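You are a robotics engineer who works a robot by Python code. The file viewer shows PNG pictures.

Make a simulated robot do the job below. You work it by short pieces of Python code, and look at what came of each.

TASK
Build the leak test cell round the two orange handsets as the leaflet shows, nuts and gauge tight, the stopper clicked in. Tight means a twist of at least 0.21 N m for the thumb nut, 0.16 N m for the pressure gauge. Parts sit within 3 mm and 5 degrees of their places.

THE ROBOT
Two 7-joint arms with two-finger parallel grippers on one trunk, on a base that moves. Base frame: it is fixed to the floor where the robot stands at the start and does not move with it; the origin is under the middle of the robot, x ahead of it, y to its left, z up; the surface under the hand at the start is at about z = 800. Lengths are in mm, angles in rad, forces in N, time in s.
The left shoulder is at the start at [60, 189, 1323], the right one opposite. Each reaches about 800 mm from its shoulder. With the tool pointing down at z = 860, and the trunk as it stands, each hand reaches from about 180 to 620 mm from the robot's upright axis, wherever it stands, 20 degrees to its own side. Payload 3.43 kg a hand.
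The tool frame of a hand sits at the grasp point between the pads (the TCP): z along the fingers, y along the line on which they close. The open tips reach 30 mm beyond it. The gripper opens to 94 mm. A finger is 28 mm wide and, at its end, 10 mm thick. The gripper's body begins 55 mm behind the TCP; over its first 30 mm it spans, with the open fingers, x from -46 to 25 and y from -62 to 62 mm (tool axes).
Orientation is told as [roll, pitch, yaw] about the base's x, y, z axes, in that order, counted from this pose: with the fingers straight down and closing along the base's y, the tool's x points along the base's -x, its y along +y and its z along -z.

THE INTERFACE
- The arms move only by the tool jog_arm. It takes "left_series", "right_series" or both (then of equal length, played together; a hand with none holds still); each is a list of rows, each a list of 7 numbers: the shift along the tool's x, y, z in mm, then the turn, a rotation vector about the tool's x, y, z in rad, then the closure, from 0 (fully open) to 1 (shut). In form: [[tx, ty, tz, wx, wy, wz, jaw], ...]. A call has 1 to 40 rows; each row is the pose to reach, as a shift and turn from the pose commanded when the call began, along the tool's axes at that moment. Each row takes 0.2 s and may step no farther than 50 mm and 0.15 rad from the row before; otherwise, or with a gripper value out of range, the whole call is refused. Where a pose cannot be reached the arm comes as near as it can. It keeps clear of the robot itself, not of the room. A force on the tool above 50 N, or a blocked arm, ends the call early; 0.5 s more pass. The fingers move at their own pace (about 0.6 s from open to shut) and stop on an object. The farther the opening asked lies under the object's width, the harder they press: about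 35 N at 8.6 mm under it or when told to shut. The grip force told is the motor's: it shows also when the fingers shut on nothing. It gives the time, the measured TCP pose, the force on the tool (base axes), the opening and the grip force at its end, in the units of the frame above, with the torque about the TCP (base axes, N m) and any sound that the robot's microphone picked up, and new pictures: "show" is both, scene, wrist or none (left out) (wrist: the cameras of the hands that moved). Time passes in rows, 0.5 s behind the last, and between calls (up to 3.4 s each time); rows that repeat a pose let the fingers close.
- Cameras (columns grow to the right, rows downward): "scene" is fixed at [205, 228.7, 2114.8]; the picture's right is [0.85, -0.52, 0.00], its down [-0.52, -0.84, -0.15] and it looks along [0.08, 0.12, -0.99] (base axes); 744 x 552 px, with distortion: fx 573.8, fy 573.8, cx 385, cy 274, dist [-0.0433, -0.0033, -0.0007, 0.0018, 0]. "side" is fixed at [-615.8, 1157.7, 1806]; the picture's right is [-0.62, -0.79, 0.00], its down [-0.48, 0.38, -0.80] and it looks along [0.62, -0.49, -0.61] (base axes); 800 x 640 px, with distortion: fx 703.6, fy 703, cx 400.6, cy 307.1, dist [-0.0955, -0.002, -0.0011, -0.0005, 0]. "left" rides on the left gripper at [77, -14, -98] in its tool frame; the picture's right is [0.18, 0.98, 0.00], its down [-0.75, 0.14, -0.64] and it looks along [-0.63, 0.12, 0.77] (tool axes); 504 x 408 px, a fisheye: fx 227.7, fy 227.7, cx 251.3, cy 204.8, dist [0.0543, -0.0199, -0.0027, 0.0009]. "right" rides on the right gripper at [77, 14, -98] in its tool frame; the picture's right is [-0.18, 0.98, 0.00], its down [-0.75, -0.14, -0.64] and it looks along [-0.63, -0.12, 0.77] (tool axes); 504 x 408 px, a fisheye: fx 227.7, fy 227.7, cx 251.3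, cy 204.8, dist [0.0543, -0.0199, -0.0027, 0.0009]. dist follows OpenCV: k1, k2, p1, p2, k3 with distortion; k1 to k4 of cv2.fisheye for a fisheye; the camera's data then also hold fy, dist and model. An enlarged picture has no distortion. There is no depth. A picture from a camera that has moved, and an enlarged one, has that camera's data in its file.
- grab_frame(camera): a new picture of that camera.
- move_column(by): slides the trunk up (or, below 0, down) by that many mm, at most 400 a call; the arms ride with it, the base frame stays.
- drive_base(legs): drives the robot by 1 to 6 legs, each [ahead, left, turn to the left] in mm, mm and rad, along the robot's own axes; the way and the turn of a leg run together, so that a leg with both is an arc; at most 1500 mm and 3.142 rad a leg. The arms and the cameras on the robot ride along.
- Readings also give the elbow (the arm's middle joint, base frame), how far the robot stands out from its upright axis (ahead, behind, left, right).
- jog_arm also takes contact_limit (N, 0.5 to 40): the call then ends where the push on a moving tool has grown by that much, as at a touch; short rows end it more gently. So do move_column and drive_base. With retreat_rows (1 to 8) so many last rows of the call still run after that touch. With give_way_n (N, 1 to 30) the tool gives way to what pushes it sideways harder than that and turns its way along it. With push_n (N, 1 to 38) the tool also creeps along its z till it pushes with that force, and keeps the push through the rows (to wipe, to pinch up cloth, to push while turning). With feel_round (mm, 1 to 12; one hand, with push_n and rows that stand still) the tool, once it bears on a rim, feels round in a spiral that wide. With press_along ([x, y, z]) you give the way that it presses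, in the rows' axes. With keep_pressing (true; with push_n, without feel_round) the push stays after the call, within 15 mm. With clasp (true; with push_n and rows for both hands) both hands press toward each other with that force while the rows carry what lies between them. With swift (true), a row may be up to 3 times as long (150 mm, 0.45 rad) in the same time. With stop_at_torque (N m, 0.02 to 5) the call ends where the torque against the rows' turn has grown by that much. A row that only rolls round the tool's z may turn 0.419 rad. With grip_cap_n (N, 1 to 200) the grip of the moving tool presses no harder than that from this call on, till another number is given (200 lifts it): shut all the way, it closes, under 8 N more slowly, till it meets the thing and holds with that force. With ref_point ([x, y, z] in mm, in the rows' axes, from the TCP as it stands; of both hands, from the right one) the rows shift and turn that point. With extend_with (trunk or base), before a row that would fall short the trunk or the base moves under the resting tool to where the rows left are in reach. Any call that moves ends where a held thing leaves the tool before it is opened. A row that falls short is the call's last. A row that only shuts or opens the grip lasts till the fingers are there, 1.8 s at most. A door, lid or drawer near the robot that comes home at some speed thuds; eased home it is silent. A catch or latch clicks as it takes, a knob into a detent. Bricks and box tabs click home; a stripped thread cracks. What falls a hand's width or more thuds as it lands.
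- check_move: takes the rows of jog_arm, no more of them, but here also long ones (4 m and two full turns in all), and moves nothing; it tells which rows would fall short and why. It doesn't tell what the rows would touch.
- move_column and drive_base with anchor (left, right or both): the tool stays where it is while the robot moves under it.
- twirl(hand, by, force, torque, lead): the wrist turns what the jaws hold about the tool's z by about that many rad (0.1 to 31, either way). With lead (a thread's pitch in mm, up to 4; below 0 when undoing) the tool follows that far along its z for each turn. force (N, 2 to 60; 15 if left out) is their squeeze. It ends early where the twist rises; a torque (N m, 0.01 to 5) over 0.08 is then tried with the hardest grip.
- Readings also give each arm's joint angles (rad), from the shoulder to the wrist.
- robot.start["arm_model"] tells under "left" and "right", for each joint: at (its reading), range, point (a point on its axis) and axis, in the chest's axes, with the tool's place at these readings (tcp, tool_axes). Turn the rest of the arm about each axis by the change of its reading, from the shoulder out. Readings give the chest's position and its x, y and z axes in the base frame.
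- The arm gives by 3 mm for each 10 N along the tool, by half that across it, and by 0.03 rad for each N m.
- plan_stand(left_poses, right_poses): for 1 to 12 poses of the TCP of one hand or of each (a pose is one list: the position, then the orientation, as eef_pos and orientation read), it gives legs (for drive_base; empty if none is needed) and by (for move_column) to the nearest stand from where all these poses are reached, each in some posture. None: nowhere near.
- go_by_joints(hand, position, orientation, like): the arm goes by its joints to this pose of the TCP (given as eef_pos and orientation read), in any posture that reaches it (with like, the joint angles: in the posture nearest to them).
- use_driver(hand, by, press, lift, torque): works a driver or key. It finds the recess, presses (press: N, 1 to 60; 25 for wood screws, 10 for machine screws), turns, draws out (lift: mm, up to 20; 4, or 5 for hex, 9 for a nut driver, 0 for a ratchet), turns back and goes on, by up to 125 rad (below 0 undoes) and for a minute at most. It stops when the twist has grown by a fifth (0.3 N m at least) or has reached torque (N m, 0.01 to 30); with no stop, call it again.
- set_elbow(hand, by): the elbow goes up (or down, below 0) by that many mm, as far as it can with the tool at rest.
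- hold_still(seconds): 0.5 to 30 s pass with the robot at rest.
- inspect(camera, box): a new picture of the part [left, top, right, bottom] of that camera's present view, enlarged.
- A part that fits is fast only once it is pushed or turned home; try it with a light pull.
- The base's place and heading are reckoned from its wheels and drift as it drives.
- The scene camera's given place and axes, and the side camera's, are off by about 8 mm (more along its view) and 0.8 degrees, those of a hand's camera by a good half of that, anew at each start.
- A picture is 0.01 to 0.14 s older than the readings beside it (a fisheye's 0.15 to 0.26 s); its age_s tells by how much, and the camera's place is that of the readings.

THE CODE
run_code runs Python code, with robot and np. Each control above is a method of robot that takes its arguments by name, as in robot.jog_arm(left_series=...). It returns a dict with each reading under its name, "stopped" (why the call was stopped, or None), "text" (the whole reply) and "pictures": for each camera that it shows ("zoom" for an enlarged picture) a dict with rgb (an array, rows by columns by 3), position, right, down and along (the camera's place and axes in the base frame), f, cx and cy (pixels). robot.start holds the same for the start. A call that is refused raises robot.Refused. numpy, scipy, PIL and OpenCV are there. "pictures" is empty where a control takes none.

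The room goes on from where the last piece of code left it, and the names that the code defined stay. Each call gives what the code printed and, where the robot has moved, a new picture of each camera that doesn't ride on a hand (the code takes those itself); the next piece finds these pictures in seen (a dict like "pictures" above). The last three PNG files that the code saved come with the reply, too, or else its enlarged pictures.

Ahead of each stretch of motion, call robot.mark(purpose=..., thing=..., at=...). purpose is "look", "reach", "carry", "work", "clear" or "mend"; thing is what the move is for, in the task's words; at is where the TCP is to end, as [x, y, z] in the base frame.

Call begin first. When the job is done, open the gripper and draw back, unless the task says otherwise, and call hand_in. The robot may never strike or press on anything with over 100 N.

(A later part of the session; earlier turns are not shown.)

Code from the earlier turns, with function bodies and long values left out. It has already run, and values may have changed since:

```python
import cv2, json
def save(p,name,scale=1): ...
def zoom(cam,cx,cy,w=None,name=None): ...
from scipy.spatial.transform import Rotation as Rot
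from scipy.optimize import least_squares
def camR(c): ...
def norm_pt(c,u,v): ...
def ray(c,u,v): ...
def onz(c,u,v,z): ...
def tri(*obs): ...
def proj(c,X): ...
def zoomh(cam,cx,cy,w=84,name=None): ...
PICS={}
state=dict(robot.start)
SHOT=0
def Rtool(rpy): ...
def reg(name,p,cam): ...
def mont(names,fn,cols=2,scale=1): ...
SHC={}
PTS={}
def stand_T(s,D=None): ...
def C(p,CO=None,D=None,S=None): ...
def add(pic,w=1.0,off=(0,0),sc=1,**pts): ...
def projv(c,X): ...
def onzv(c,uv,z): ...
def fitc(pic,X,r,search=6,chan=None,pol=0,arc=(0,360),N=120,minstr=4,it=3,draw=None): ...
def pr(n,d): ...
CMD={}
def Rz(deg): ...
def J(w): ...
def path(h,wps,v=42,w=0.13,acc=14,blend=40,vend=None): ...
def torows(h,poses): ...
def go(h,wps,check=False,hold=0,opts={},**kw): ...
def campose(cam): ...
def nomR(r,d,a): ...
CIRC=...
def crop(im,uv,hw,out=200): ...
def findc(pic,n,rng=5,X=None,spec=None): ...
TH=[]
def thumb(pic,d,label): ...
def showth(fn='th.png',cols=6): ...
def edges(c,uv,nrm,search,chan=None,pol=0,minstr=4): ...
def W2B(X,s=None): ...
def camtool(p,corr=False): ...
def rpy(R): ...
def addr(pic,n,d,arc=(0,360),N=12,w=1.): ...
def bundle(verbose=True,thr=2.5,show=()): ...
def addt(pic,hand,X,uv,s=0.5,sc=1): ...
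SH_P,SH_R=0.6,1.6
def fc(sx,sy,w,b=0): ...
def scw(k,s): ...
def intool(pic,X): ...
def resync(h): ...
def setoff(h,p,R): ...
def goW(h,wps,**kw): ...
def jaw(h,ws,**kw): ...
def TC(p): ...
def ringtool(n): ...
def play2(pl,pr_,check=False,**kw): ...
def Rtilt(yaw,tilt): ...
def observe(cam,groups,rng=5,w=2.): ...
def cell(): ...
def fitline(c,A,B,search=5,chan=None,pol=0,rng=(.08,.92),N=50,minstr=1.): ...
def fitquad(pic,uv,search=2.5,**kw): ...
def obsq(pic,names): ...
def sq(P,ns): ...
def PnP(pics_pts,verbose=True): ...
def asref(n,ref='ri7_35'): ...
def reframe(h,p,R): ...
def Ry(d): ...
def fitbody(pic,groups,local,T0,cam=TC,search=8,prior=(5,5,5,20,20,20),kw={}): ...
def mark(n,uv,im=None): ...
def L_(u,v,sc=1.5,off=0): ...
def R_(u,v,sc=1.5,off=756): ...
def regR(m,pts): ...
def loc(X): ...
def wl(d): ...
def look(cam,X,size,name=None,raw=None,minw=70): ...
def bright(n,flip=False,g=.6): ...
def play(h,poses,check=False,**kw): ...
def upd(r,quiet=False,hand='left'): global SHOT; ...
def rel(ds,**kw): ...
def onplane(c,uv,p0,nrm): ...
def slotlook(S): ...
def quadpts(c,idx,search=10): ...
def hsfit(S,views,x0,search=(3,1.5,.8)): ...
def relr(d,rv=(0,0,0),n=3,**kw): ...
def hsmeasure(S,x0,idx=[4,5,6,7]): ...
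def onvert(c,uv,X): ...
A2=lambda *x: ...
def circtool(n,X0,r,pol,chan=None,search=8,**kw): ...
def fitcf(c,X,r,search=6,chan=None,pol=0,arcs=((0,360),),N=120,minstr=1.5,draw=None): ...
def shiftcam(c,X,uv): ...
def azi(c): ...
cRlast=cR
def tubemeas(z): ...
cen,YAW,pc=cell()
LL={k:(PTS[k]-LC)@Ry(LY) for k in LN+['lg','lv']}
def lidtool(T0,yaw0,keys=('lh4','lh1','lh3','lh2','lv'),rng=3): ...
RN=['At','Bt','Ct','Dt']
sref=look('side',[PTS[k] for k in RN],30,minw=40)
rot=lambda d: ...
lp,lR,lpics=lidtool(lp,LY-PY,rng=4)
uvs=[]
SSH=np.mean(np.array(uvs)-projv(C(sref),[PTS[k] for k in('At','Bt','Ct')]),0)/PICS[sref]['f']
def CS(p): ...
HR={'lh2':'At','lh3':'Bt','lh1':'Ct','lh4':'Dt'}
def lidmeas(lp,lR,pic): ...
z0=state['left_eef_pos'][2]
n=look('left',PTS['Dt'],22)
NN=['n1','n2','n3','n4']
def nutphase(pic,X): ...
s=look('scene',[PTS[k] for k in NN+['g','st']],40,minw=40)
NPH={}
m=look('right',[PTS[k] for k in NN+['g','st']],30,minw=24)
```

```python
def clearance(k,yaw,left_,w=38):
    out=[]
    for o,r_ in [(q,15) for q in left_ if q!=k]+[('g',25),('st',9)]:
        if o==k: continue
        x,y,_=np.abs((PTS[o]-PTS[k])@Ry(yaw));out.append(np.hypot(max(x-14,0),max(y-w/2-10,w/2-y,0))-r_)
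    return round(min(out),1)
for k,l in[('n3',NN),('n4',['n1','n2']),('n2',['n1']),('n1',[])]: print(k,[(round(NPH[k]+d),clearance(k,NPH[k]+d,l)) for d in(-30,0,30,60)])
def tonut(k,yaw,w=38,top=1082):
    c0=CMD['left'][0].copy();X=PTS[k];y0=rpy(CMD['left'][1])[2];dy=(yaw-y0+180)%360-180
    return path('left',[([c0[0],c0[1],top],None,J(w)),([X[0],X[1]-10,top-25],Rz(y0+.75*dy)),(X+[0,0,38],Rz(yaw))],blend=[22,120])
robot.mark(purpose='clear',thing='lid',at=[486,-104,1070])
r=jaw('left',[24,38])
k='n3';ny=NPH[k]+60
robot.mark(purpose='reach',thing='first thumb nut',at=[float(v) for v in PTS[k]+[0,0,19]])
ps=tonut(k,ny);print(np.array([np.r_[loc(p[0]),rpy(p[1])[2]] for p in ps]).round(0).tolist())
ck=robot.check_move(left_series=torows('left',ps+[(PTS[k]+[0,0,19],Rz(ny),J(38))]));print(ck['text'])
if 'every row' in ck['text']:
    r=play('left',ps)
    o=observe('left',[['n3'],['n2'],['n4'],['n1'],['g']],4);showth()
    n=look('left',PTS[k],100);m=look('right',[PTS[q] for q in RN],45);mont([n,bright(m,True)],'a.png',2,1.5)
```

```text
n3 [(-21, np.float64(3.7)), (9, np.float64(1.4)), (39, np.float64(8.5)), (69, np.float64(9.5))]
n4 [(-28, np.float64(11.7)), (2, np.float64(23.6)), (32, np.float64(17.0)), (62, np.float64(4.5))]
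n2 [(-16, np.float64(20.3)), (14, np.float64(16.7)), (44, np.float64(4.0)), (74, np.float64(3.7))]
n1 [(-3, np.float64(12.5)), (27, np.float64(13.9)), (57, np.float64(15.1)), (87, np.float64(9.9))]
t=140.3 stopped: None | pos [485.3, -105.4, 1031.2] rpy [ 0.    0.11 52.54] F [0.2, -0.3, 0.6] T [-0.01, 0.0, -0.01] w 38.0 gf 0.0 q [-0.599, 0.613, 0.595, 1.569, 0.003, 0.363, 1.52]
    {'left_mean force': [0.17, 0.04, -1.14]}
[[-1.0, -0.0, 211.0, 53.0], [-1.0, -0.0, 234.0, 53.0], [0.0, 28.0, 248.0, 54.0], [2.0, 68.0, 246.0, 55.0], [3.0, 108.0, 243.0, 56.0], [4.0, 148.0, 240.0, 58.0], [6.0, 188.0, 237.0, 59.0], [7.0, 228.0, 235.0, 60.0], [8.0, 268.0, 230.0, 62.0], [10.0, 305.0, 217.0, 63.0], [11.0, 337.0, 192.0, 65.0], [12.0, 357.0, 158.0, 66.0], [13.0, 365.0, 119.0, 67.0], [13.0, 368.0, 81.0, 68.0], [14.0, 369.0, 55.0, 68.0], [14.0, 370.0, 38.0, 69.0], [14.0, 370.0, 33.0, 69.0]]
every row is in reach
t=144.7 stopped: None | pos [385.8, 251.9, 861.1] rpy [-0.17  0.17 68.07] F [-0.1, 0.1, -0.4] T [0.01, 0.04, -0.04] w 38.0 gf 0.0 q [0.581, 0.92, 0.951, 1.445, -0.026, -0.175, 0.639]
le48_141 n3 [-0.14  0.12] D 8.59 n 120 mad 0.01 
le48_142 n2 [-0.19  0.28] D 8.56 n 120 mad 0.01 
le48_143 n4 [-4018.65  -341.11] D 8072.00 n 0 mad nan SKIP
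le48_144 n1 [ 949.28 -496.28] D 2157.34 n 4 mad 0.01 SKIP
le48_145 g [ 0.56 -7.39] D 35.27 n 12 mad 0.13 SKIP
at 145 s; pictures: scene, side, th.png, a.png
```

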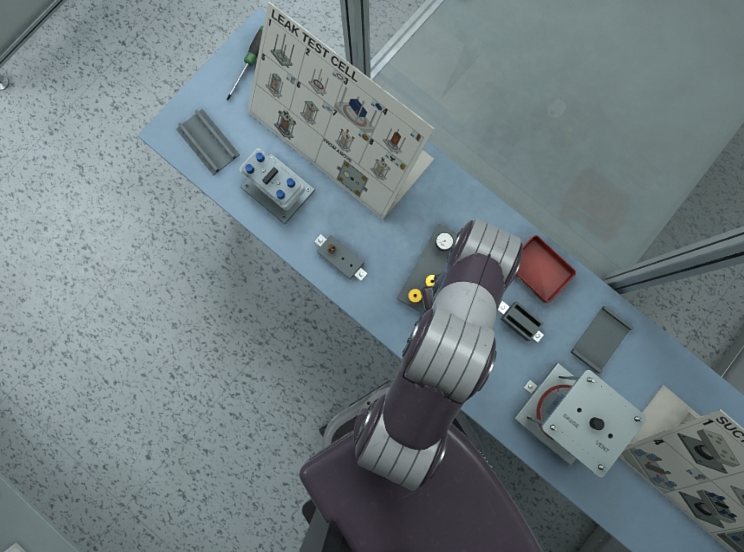

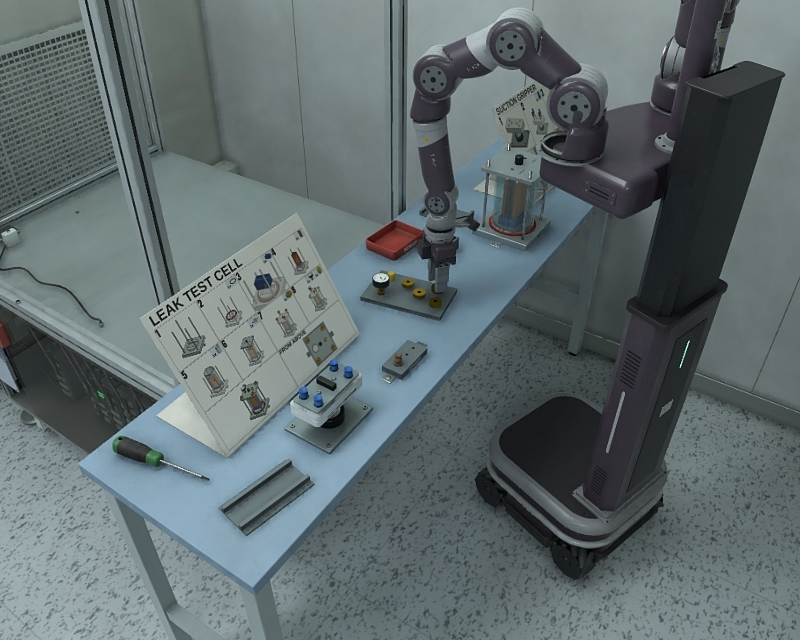

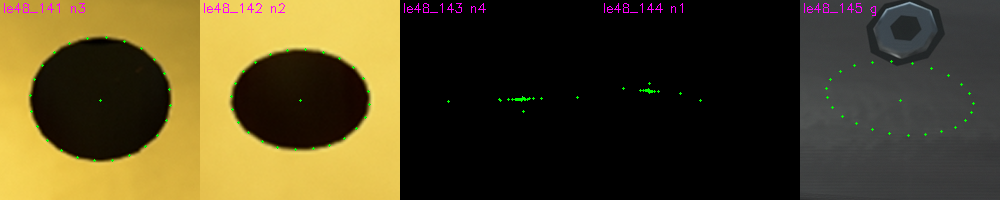

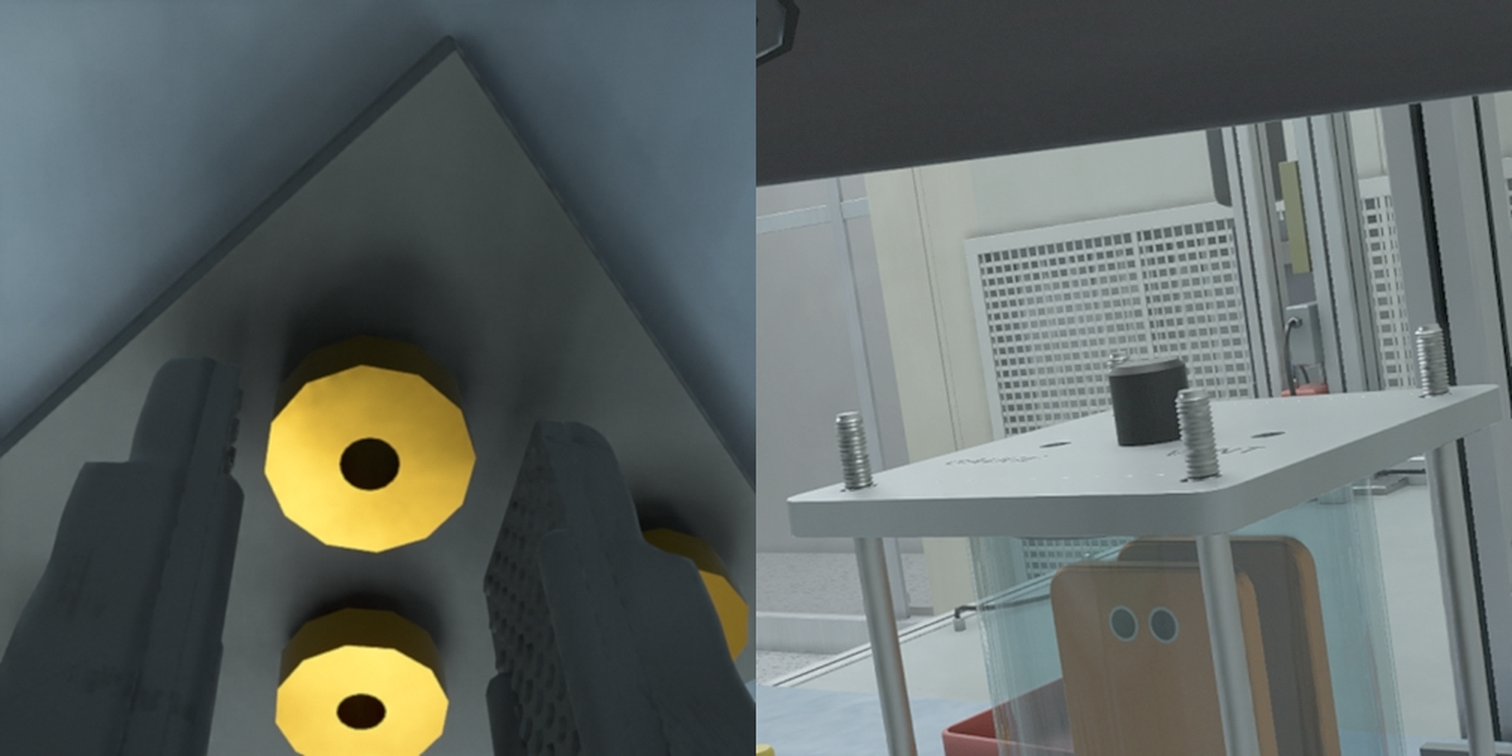

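```python
add(n,.7,sc=1.5,t2=(454,49))
bundle(False);cen,YAW,pc=cell();print(pc,YAW)
setoff('left',*camtool(n,True));print('nut in tool',intool(n,PTS['n3']))
s=look('side',[PTS[q] for q in RN],50,minw=40);sc=look('scene',[PTS[q] for q in RN],40,minw=40)
def regfix(p,keys):
    c=C(p);uv=[]
    for q in keys:
        d=fitcf(c,PTS[q],3.0,4,None,-1,minstr=.5);thumb(p,d,q);uv.append(d['uv'])
    print(np.array(uv)-projv(c,[PTS[q] for q in keys]));return np.median(np.array(uv)-projv(c,[PTS[q] for q in keys]),0)/c['f']
SSH=regfix(sref,['At','Bt','Ct']);CSH=regfix(sc,RN)
def CC(p):
    c=C(p);c['cx']+=CSH[0]*c['f'];c['cy']+=CSH[1]*c['f'];return c
PORT={}
for q,v in(('lg',37.93),('lv',-37.93)):
    X=np.r_[pc[:2],999]+wl([0,v,0]);d1_=findc(s,q,3,X=X);d2_=findc(sc,q,3,X=X);thumb(s,d1_,q);thumb(sc,d2_,q);PORT[q],e=tri((CS(s),*d1_['uv']),(CC(sc),*d2_['uv']));print(q,loc(PORT[q]),PORT[q],e)
NR=15.05
def fitnut(c,X0,ph,R=None,search=1.5,zfix=False,minstr=1.5):
    """top face of a nut (12 corners) in the frame of camera c; ph: angle of a flat's normal"""
    x=np.r_[X0,ph,NR].astype(float);im=c['rgb'].copy()
    def model(x):
        a=np.radians(x[3]+30*np.arange(12));nn=np.c_[np.cos(a),np.sin(a),0*a];t=np.c_[-np.sin(a),np.cos(a),0*a];s=np.linspace(-3,3,9)
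        return (x[:3]+nn[:,None]*x[4]*np.cos(np.pi/12)+t[:,None]*s[None,:,None]).reshape(-1,3),np.repeat(nn,9,0),np.repeat(t,9,0)
    for it in range(3):
        P,nn,t=model(x);uv=projv(c,P);tg=projv(c,P+.01*t)-uv;nr=np.c_[tg[:,1],-tg[:,0]];nr/=np.linalg.norm(nr,axis=1)[:,None];nr*=np.sign(((projv(c,P+.01*nn)-uv)*nr).sum(1))[:,None]
        pm=c['f']/np.linalg.norm(x[:3]-c['position']);e,ok=edges(c,uv,nr,max(2.5,search*pm/2.5**it),(.5,.5,0),-1,minstr)
        s=least_squares(lambda y:np.r_[((projv(c,model(y)[0])-e)*nr).sum(1)[ok],(y[2]-X0[2])*(30 if zfix else .01),(y[4]-NR)*(.01 if zfix else 300)],x,loss='cauchy',f_scale=.6);x=s.x
    TH.append(crop(mark(None,e[ok],im),projv(c,x[:3])[0],20*pm,300)[0]);print('nut',x,'n',int((np.abs(s.fun)<1).sum()),'mad %.2f'%np.median(np.abs(s.fun)));return x
nn_=look('left',PTS['n3'],40,minw=36);X0=intool(n,PTS['n3']);fitnut(TC(nn_),X0,0,zfix=True);fitnut(TC(nn_),X0,0);showth()
```

```text
rms px 0.46 dia {'ring': np.float64(127.91), 'ring|in': np.float64(103.43), 'tube': np.float64(114.36)}
left [-2.11  0.47  7.09  8.66  8.74 -0.47] +- [0.09 0.24 0.45 0.94 0.67 0.52] stand [ 0.65  1.34  0.03  0.09 -0.08  6.66]
[ 486.59 -102.64  831.62] 18.253154405083794
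true [383.93 253.47 861.18] [-0.19  0.15 68.5 ] off [-0.34  0.26 -3.59] [-3.6  -2.19 -2.95]
nut in tool [ 0.08 -0.3  34.43]
[[ 1.71 -2.08]
 [ 1.33 -2.15]
 [ 1.1  -2.14]]
[[ 0.25  0.42]
 [-0.13  0.15]
 [ 0.57  0.21]
 [ 0.1  -0.07]]
lg [  0.33  38.18 166.09] [474.95 -66.28 997.71] [0.0, 0.0]
lv [  0.04 -37.73 166.14] [ 498.45 -138.46  997.76] [0.0, 0.0]
nut [ 0.06 -0.29 34.43 -0.14 15.08] n 110 mad 0.19
nut [ 0.22 -0.32 34.14 -0.14 15.05] n 110 mad 0.19
at 145 s; pictures: th.png
```

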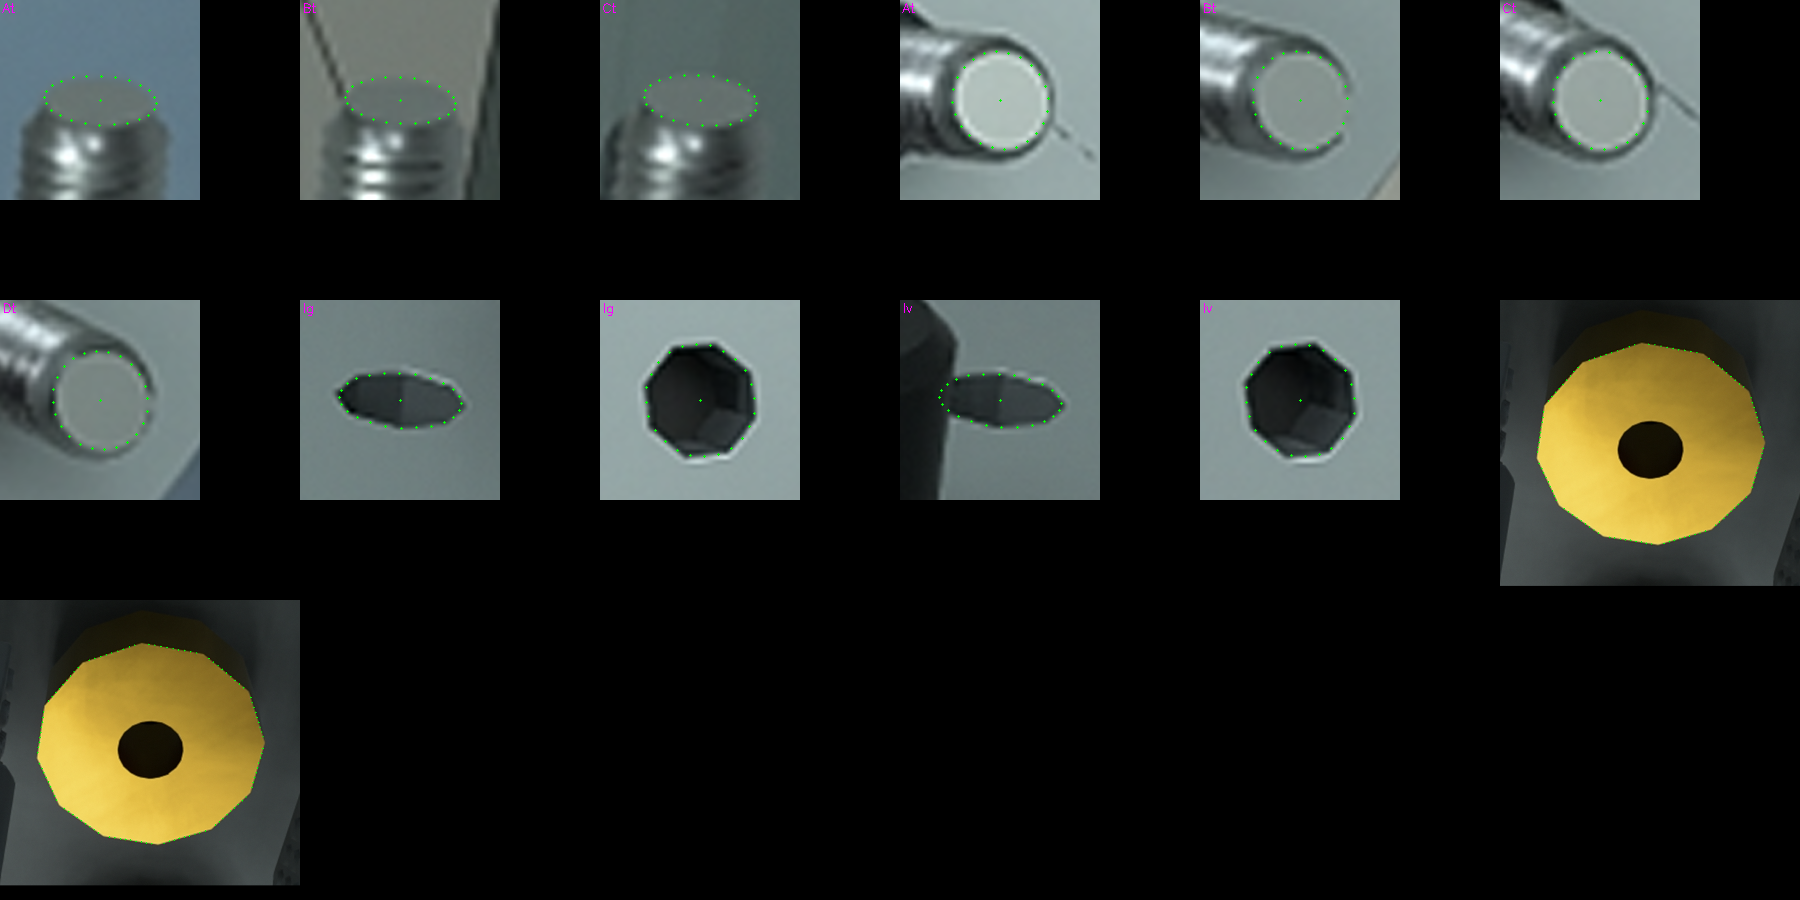

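```python
NR=15.07
def toolnow(): return camtool(PICS.get('left_raw%d'%SHOT) or campose('left'),True)
def nutnow(X0,ph=0,search=2.):
    pt,Rt=toolnow();q=look('left',pt+Rt@np.array(X0,float),42,minw=36);c=TC(q)
    d=findc(q,'n1',4,X=pt+Rt@np.array(X0,float));X=onz(c,*d['uv'],X0[2])
    return fitnut(c,X,ph,search=search),q
def relt(d,n=3,**kw):
    c0,Rc,j0=CMD['left'];fr={1:[1],2:[.55,1],3:[.35,.78,1],4:[.25,.58,.86,1]}[n]
    return play('left',[(c0+Rc@np.array(d,float)*f,Rc,j0) for f in fr],**kw)
r=relt((.1,-.3,15.2),4,contact_limit=4)
x,q=nutnow([0,0,19])
if not r['stopped'] and abs(x[0])<.8 and abs(x[1])<2.5 and abs(x[2]-19)<2:
    r=jaw('left',[32,23,23]);x,q=nutnow(x[:3])
showth()
```

```text
t=145.8 stopped: None | pos [386.3, 252.2, 845.3] rpy [-0.17  0.17 68.07] F [0.0, 0.2, 0.2] T [0.03, 0.0, 0.0] w 38.0 gf 0.1 q [0.583, 0.977, 0.944, 1.396, -0.028, -0.176, 0.639]
nut [-0.29  0.14 21.13 -0.2  15.07] n 110 mad 0.20
at 146 s; pictures: scene, side, th.png
```

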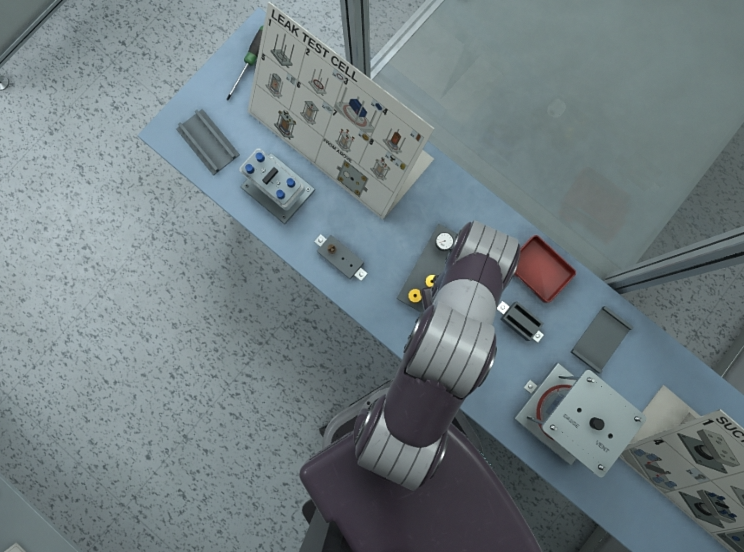

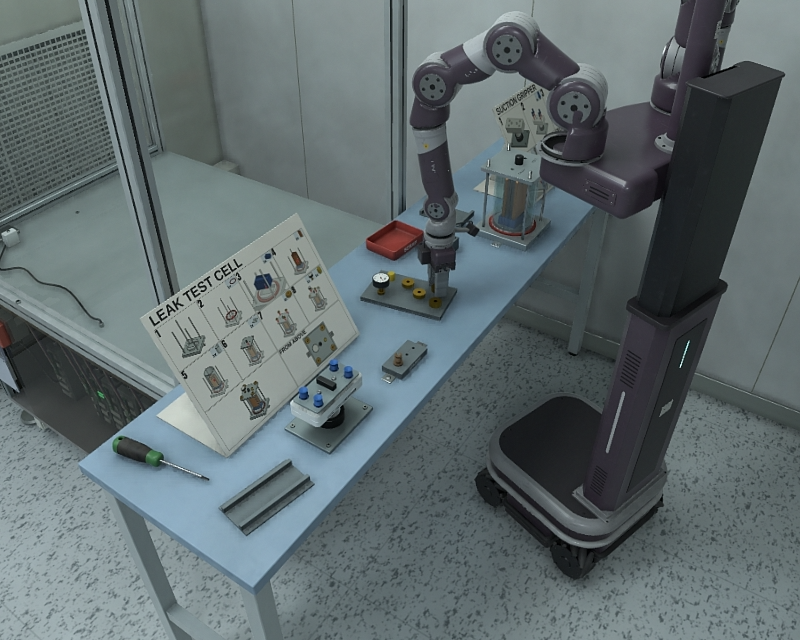

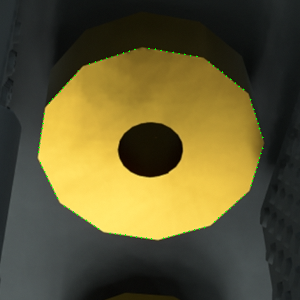

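```python
def closeon(d,ws):
    c0,Rc,j0=CMD['left'];p=c0+Rc@np.array(d,float)
    return play('left',[(p,Rc,J(w)) for w in ws])
r=closeon((-.15,0,2.2),[38,32,23,23]);x,q=nutnow([0,0,19])
def torod(rod,yaw,h=41,top=1085):
    c0=CMD['left'][0].copy();X=PTS[rod] if isinstance(rod,str) else rod;y0=rpy(CMD['left'][1])[2];dy=(yaw-y0+180)%360-180
    return path('left',[(c0+[0,0,45],None),([c0[0],c0[1]-15,top-15],Rz(y0+.3*dy)),([X[0],X[1],top],Rz(yaw)),(X+[0,0,h],Rz(yaw))],blend=[15,110,24],acc=12)
if state['left_grasp_force']>10:
    robot.mark(purpose='carry',thing='first thumb nut',at=[float(v) for v in PTS['Ct']+[0,0,35]])
    ps=torod('Ct',60);print(np.array([np.r_[loc(p[0]),rpy(p[1])[2]] for p in ps]).round(0).tolist())
    r=play('left',ps);xn,q=nutnow(x[:3]);showth()
    m=look('right',PTS['Ct']+[0,0,5],30,minw=24);s=look('side',PTS['Ct']+[0,0,5],30,minw=30);n=look('left',[PTS['Ct'],PORT['lg']],110);print(m,s,n,PICS[s]['f'])
    mont([bright(m,True),s,n],'a.png',2)
```

```text
t=147.3 stopped: None | pos [386.2, 253.6, 843.3] rpy [-0.06  0.17 68.07] F [-0.5, -0.5, 1.0] T [-0.01, 0.01, 0.0] w 29.1 gf 21.4 q [0.585, 0.988, 0.941, 1.386, -0.023, -0.173, 0.634]
    {'left_mean force': [0.08, -0.25, 0.4]}
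nut [ 1.44 -0.06 17.27 -0.41 15.07] n 84 mad 0.13
[[15.0, 370.0, 24.0, 69.0], [15.0, 370.0, 44.0, 69.0], [14.0, 369.0, 77.0, 68.0], [13.0, 365.0, 118.0, 68.0], [12.0, 361.0, 160.0, 67.0], [8.0, 347.0, 199.0, 66.0], [1.0, 318.0, 226.0, 65.0], [-8.0, 279.0, 240.0, 65.0], [-17.0, 239.0, 244.0, 64.0], [-26.0, 198.0, 246.0, 63.0], [-35.0, 158.0, 248.0, 62.0], [-45.0, 117.0, 250.0, 61.0], [-52.0, 84.0, 252.0, 61.0], [-57.0, 63.0, 246.0, 60.0], [-58.0, 58.0, 233.0, 60.0], [-58.0, 58.0, 228.0, 60.0]]
t=151.5 stopped: None | pos [412.0, -66.9, 1057.1] rpy [-0.11  0.06 59.47] F [0.8, 0.0, -0.7] T [0.01, 0.03, 0.0] w 29.1 gf 21.1 q [-0.634, 0.536, 0.386, 2.086, 0.023, 0.129, 1.656]
nut [ 1.46 -0.04 17.22 -0.36 15.07] n 75 mad 0.10
ri51_154 si51_155 le51_156 9687.4
at 151 s; pictures: scene, side, th.png, a.png
```

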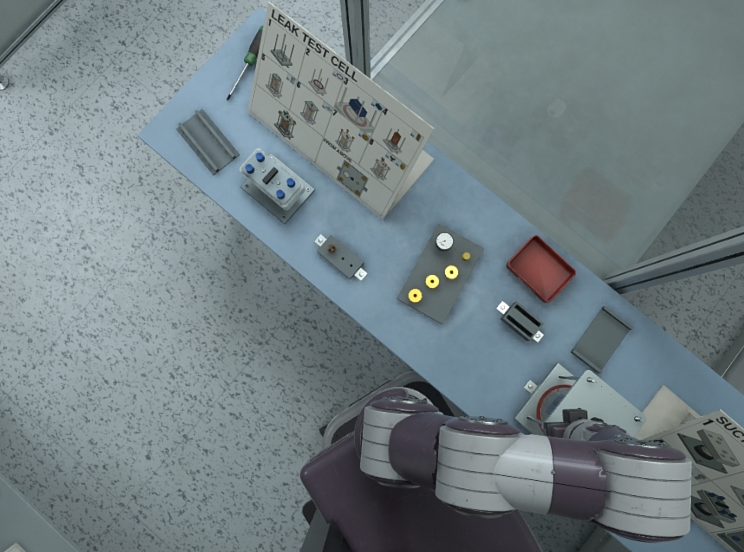

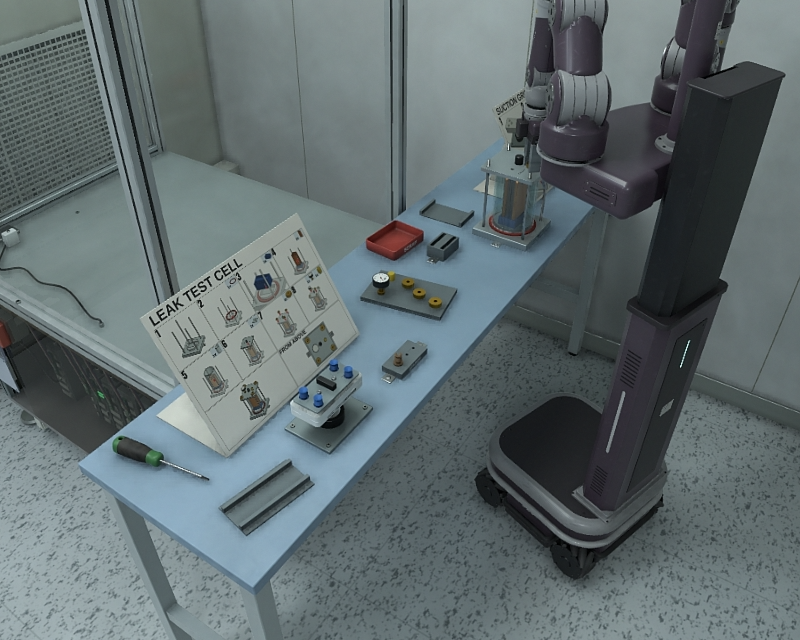

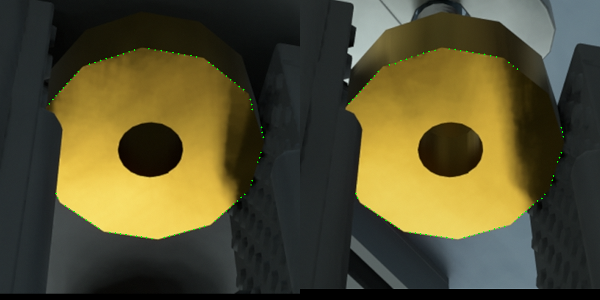

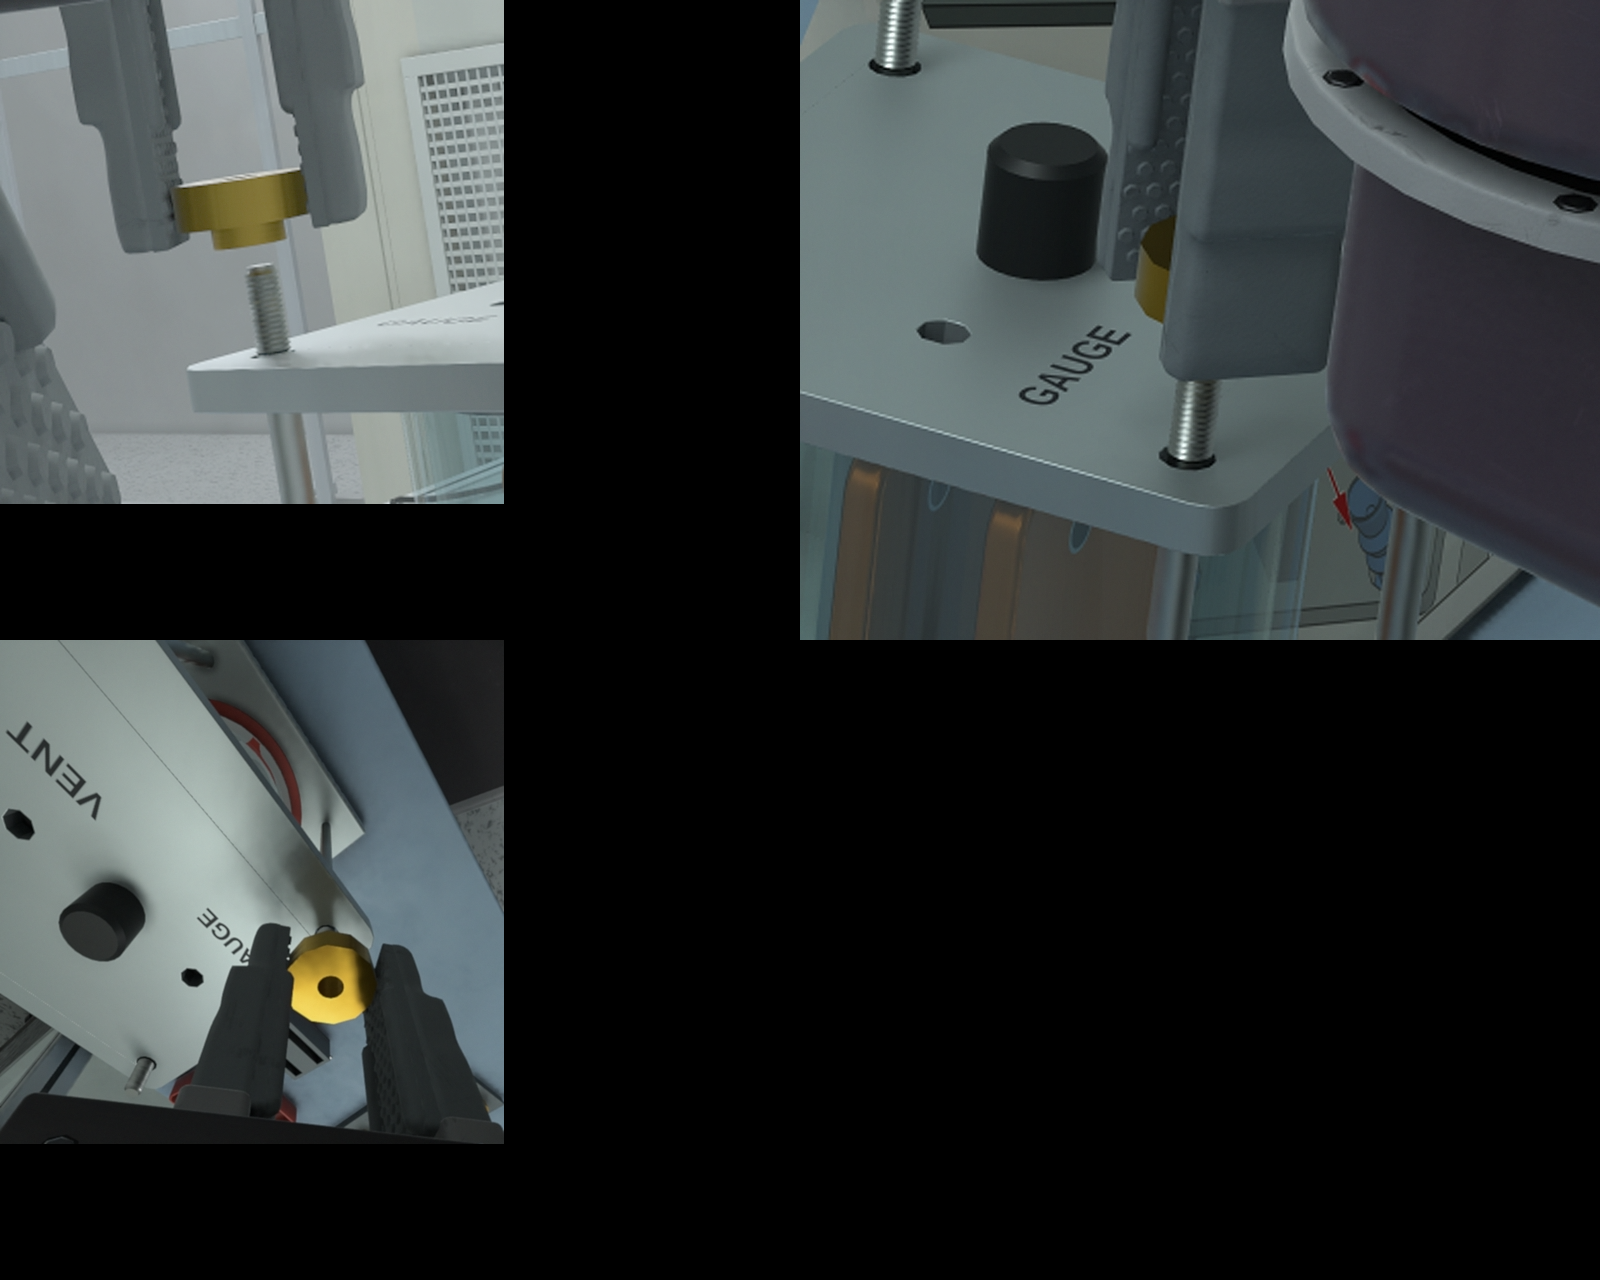

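```python
PTS['pg']=PORT['lg'];PTS['pv']=PORT['lv'];CIRC['pg']=CIRC['pv']=(4.62,1,None)
def cellpnp(keys,rng=4):
    ob=[]
    for k_ in keys:
        q=look('left',PTS[k_],16,minw=36)
        if k_ in RN:
            d=findc(q,k_,1.2,spec=(3.0,-1,None));d=fitcf(q,d['X'] if abs(d['r']-3)<.4 else PTS[k_],3.0,5,None,-1,minstr=1)
        else: d=findc(q,k_,rng)
        thumb(q,d,k_);print(k_,'n',d['n'],'D %.2f mad %.2f'%(2*d['r'],d['mad']));ob.append((q,PTS[k_],d['uv'],1.))
        if len(ob)==2: PnP(ob,False)
    return PnP(ob)
pt,Rt=cellpnp(['pg','pv','At','Dt']);showth()
print('tool',loc(pt)-loc(PTS['Ct']),rpy(Rt),'collar',loc(pt+Rt@(xn[:3]+[0,0,16]))-loc(PTS['Ct']),'rod in tool',Rt.T@(PTS['Ct']-pt))
cR=regR(m,[(PTS['Ct'],R_(259,264,1,0))]);print(503-projv(cR,[pt+Rt@(xn[:3]+[0,0,16]),pt+Rt@xn[:3]]))
save(crop(bright(m,True),(250,245),100,800)[0],'a.png')
```

```text
pg n 98 D 9.65 mad 0.06
pv n 88 D 9.60 mad 0.04
At n 71 D 6.00 mad 0.12
Dt n 96 D 6.00 mad 0.26
pnp [ 0.01 -1.08 -1.25  1.2  -0.28  1.31] res [-1.51 -1.13 -0.16 -0.52  1.39  1.5   0.31  0.34]
tool [-1.02  0.33 37.33] [-0.23  0.05 59.89] collar [-2.01 -0.79  4.11] rod in tool [-0.57 -0.77 37.33]
regR [-0.46  0.18 -0.09 -0.1   0.11  0.76] [ 0.07 -0.03]
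[[251.42 247.33]
 [239.52 176.68]]
at 151 s; pictures: th.png, a.png
```

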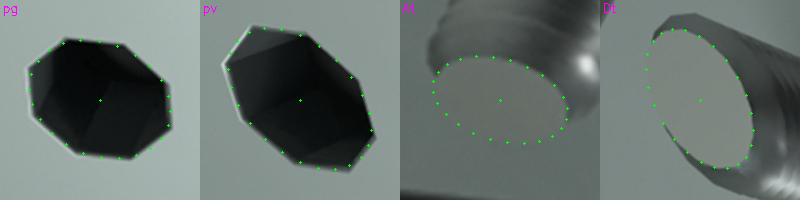

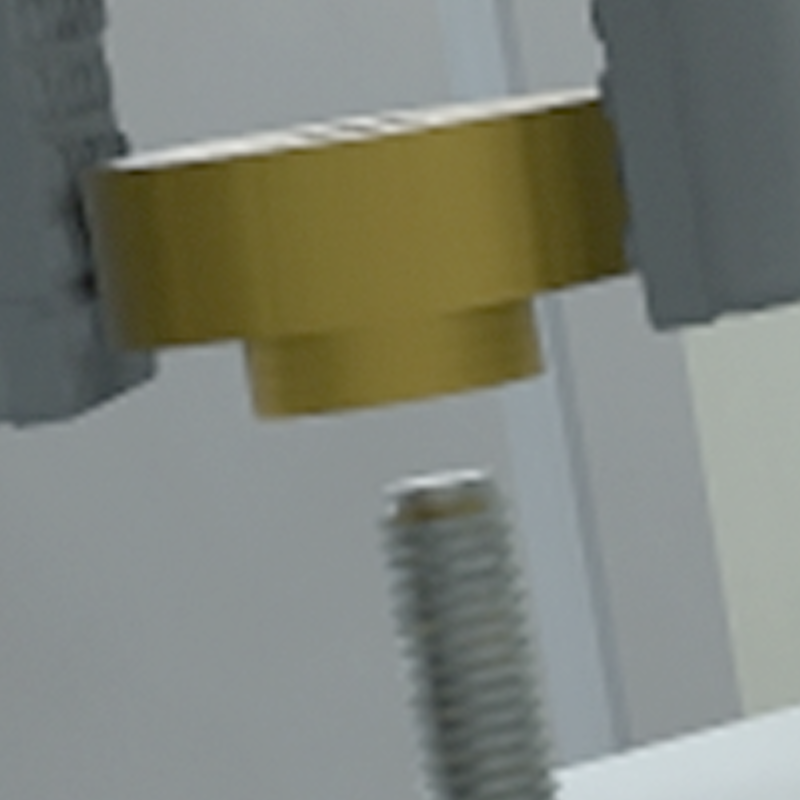

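```python
def nutmeas(rod,keys,xn,hz=15):
    pt,Rt=cellpnp(keys);TH.clear();X=PTS[rod];col=pt+Rt@(xn[:3]+[0,0,hz])
    print('tool',loc(pt)-loc(X),rpy(Rt),'collar',loc(col)-loc(X),'rod in tool',Rt.T@(X-pt))
    m=look('right',X+[0,0,5],30,minw=24);c=dict(cRlast,f=PICS[m]['f'],cx=PICS[m]['cx'],cy=PICS[m]['cy'],rgb=PICS[m]['rgb'])
    # upright crop, 20 px per mm, rod top at (400,500)
    e=np.cross(X-c['position'],[0,0,1]);e/=np.linalg.norm(e)
    M=cv2.getAffineTransform(projv(c,[X,X+e*10,X+[0,0,10]]).astype(np.float32),np.float32([[400,500],[600,500],[400,300]]))
    im=cv2.warpAffine(bright(m),M,(800,1000),flags=cv2.INTER_CUBIC);p=M@np.r_[projv(c,col)[0],1]
    cv2.drawMarker(im,(400,500),(255,0,0),0,12);cv2.drawMarker(im,(int(p[0]),int(p[1])),(0,255,0),0,12);save(im,'a.png');print('predicted collar px',p,'picture right =',(e@Ry(YAW))[:2])
    return pt,Rt
r=relr((2.0,.5,-3.0),n=3)
pt,Rt=nutmeas('Ct',['pg','pv','At','Dt'],xn)
```

```text
t=152.3 stopped: None | pos [415.1, -65.9, 1054.2] rpy [-0.11  0.06 59.47] F [0.4, -0.1, -0.5] T [-0.01, -0.03, 0.01] w 29.1 gf 21.6 q [-0.627, 0.546, 0.387, 2.075, 0.023, 0.126, 1.649]
pg n 100 D 9.65 mad 0.06
pv n 93 D 9.59 mad 0.06
At n 64 D 6.00 mad 0.15
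Dt n 96 D 6.00 mad 0.29
pnp [-0.69  0.35 -1.18  0.19 -0.13  0.13] res [-1.35 -0.94 -0.29 -0.5   1.55  1.39  0.4   0.31]
tool [ 1.26  1.39 34.96] [-0.22 -0.02 59.98] collar [0.29 0.3  2.75] rod in tool [ 1.88 -0.06 34.96]
predicted collar px [400.52 444.58] picture right = [ 0.76 -0.65]
at 152 s; pictures: scene, side, a.png
```

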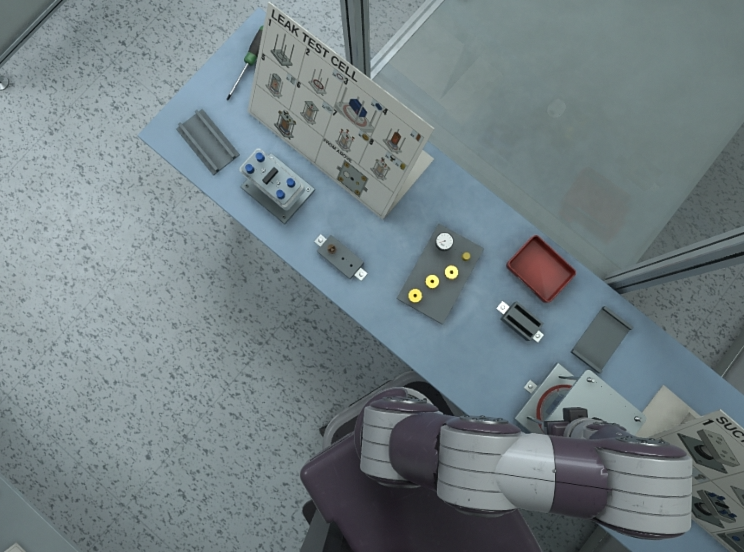

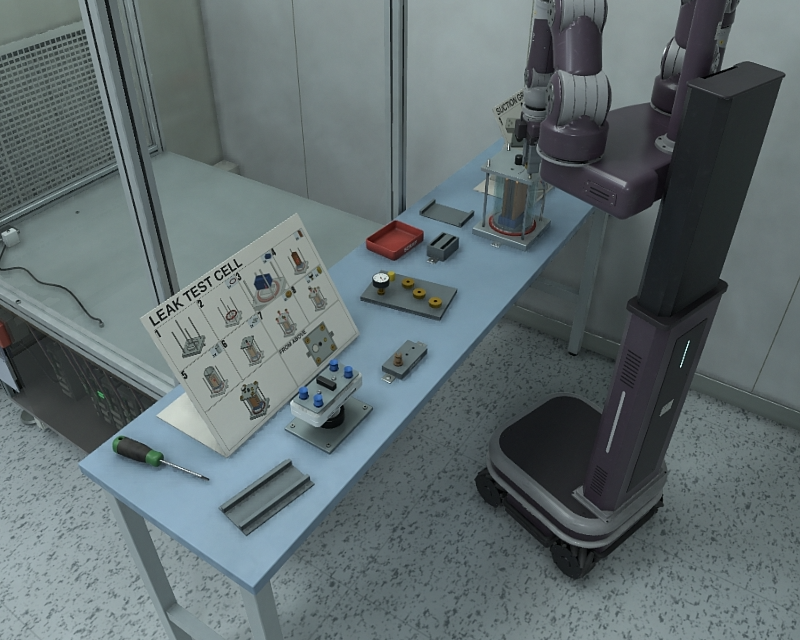

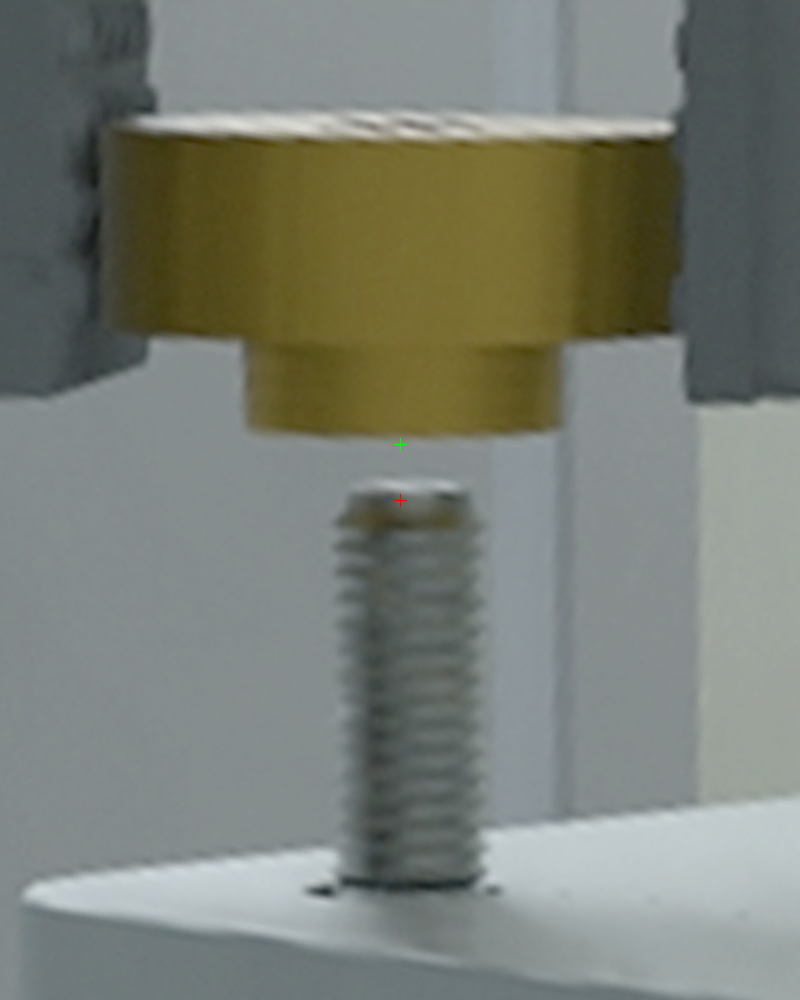

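```python
r=rel([(-.1,-.25,-z) for z in(1,2,3,4,5,6,7,8.2,9.5,11,12.5,14,15.5,17,18.5,20)],contact_limit=3)
xn,q=nutnow(xn[:3]);pt,Rt=nutmeas('Ct',['pg','pv','At','Dt'],xn)
```

```text
t=153.6 stopped: stopped in row 4 (left hand): the force on the tool changed by as much as was asked; the commanded pose now lies on the row's line, as far along as the tool got | pos [414.6, -65.4, 1049.6] rpy [-0.11  0.17 59.47] F [0.7, -0.8, -1.1] T [-0.03, -0.01, -0.02] w 29.1 gf 21.0 q [-0.625, 0.553, 0.393, 2.073, 0.024, 0.117, 1.644]
nut [ 1.43 -0.04 17.24 -0.35 15.07] n 74 mad 0.10
pg n 100 D 9.61 mad 0.05
pv n 85 D 9.54 mad 0.05
At n 60 D 6.00 mad 0.14
Dt n 96 D 6.00 mad 0.27
pnp [ 0.09 -1.26 -0.76 -0.14 -1.37 -0.75] res [-1.69 -0.99 -0.15 -0.4   1.08  1.63  0.53  0.14]
tool [ 2.31  0.7  32.11] [-0.19  0.03 59.91] collar [ 1.32 -0.37 -0.13] rod in tool [ 2.17  1.11 32.11]
predicted collar px [424.96 501.69] picture right = [ 0.76 -0.65]
at 154 s; pictures: scene, side, a.png
```

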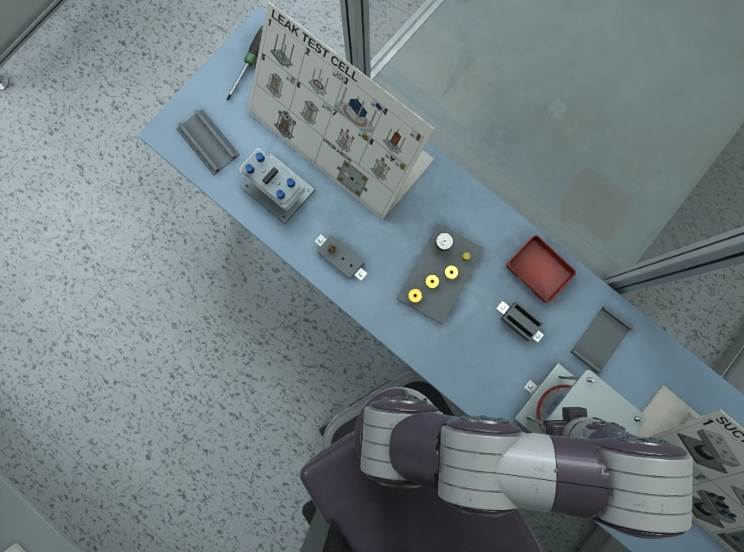

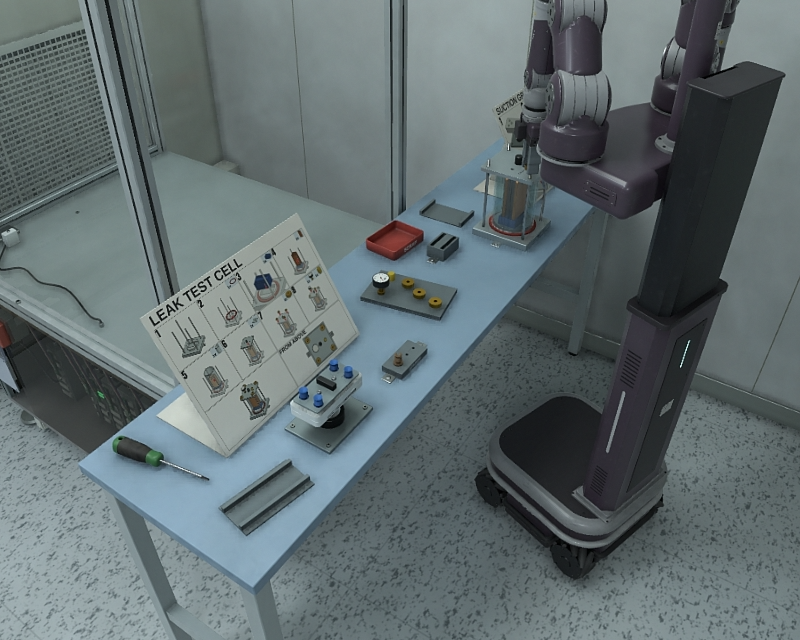

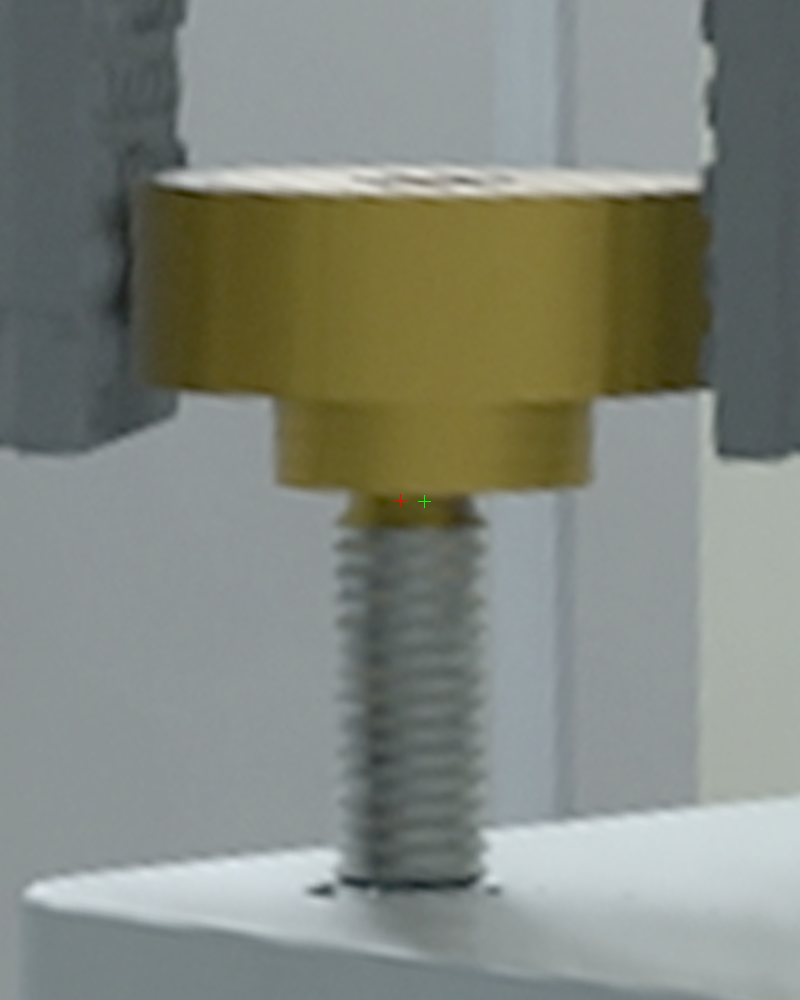

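```python
r=rel([(-.6,.2,0),(-1.15,.35,-.1)])
pt,Rt=nutmeas('Ct',['pg','pv','At','Dt'],xn)
```

```text
t=154.0 stopped: None | pos [413.2, -65.7, 1051.2] rpy [-0.11  0.06 59.47] F [-0.5, -0.2, -0.5] T [0.0, 0.04, 0.01] w 29.1 gf 21.4 q [-0.627, 0.55, 0.393, 2.077, 0.023, 0.115, 1.649]
pg n 99 D 9.75 mad 0.06
pv n 90 D 9.67 mad 0.05
At n 63 D 6.00 mad 0.16
Dt n 96 D 6.00 mad 0.29
pnp [ 1.03 -0.48 -2.35 -0.08 -0.35  1.51] res [-1.71 -1.08 -0.11 -0.36  1.45  1.28  0.26  0.31]
tool [ 1.91  1.03 32.1 ] [-0.2  -0.01 59.94] collar [ 0.95 -0.03 -0.14] rod in tool [ 2.12  0.61 32.1 ]
predicted collar px [414.89 501.92] picture right = [ 0.76 -0.65]
at 154 s; pictures: scene, side, a.png
```

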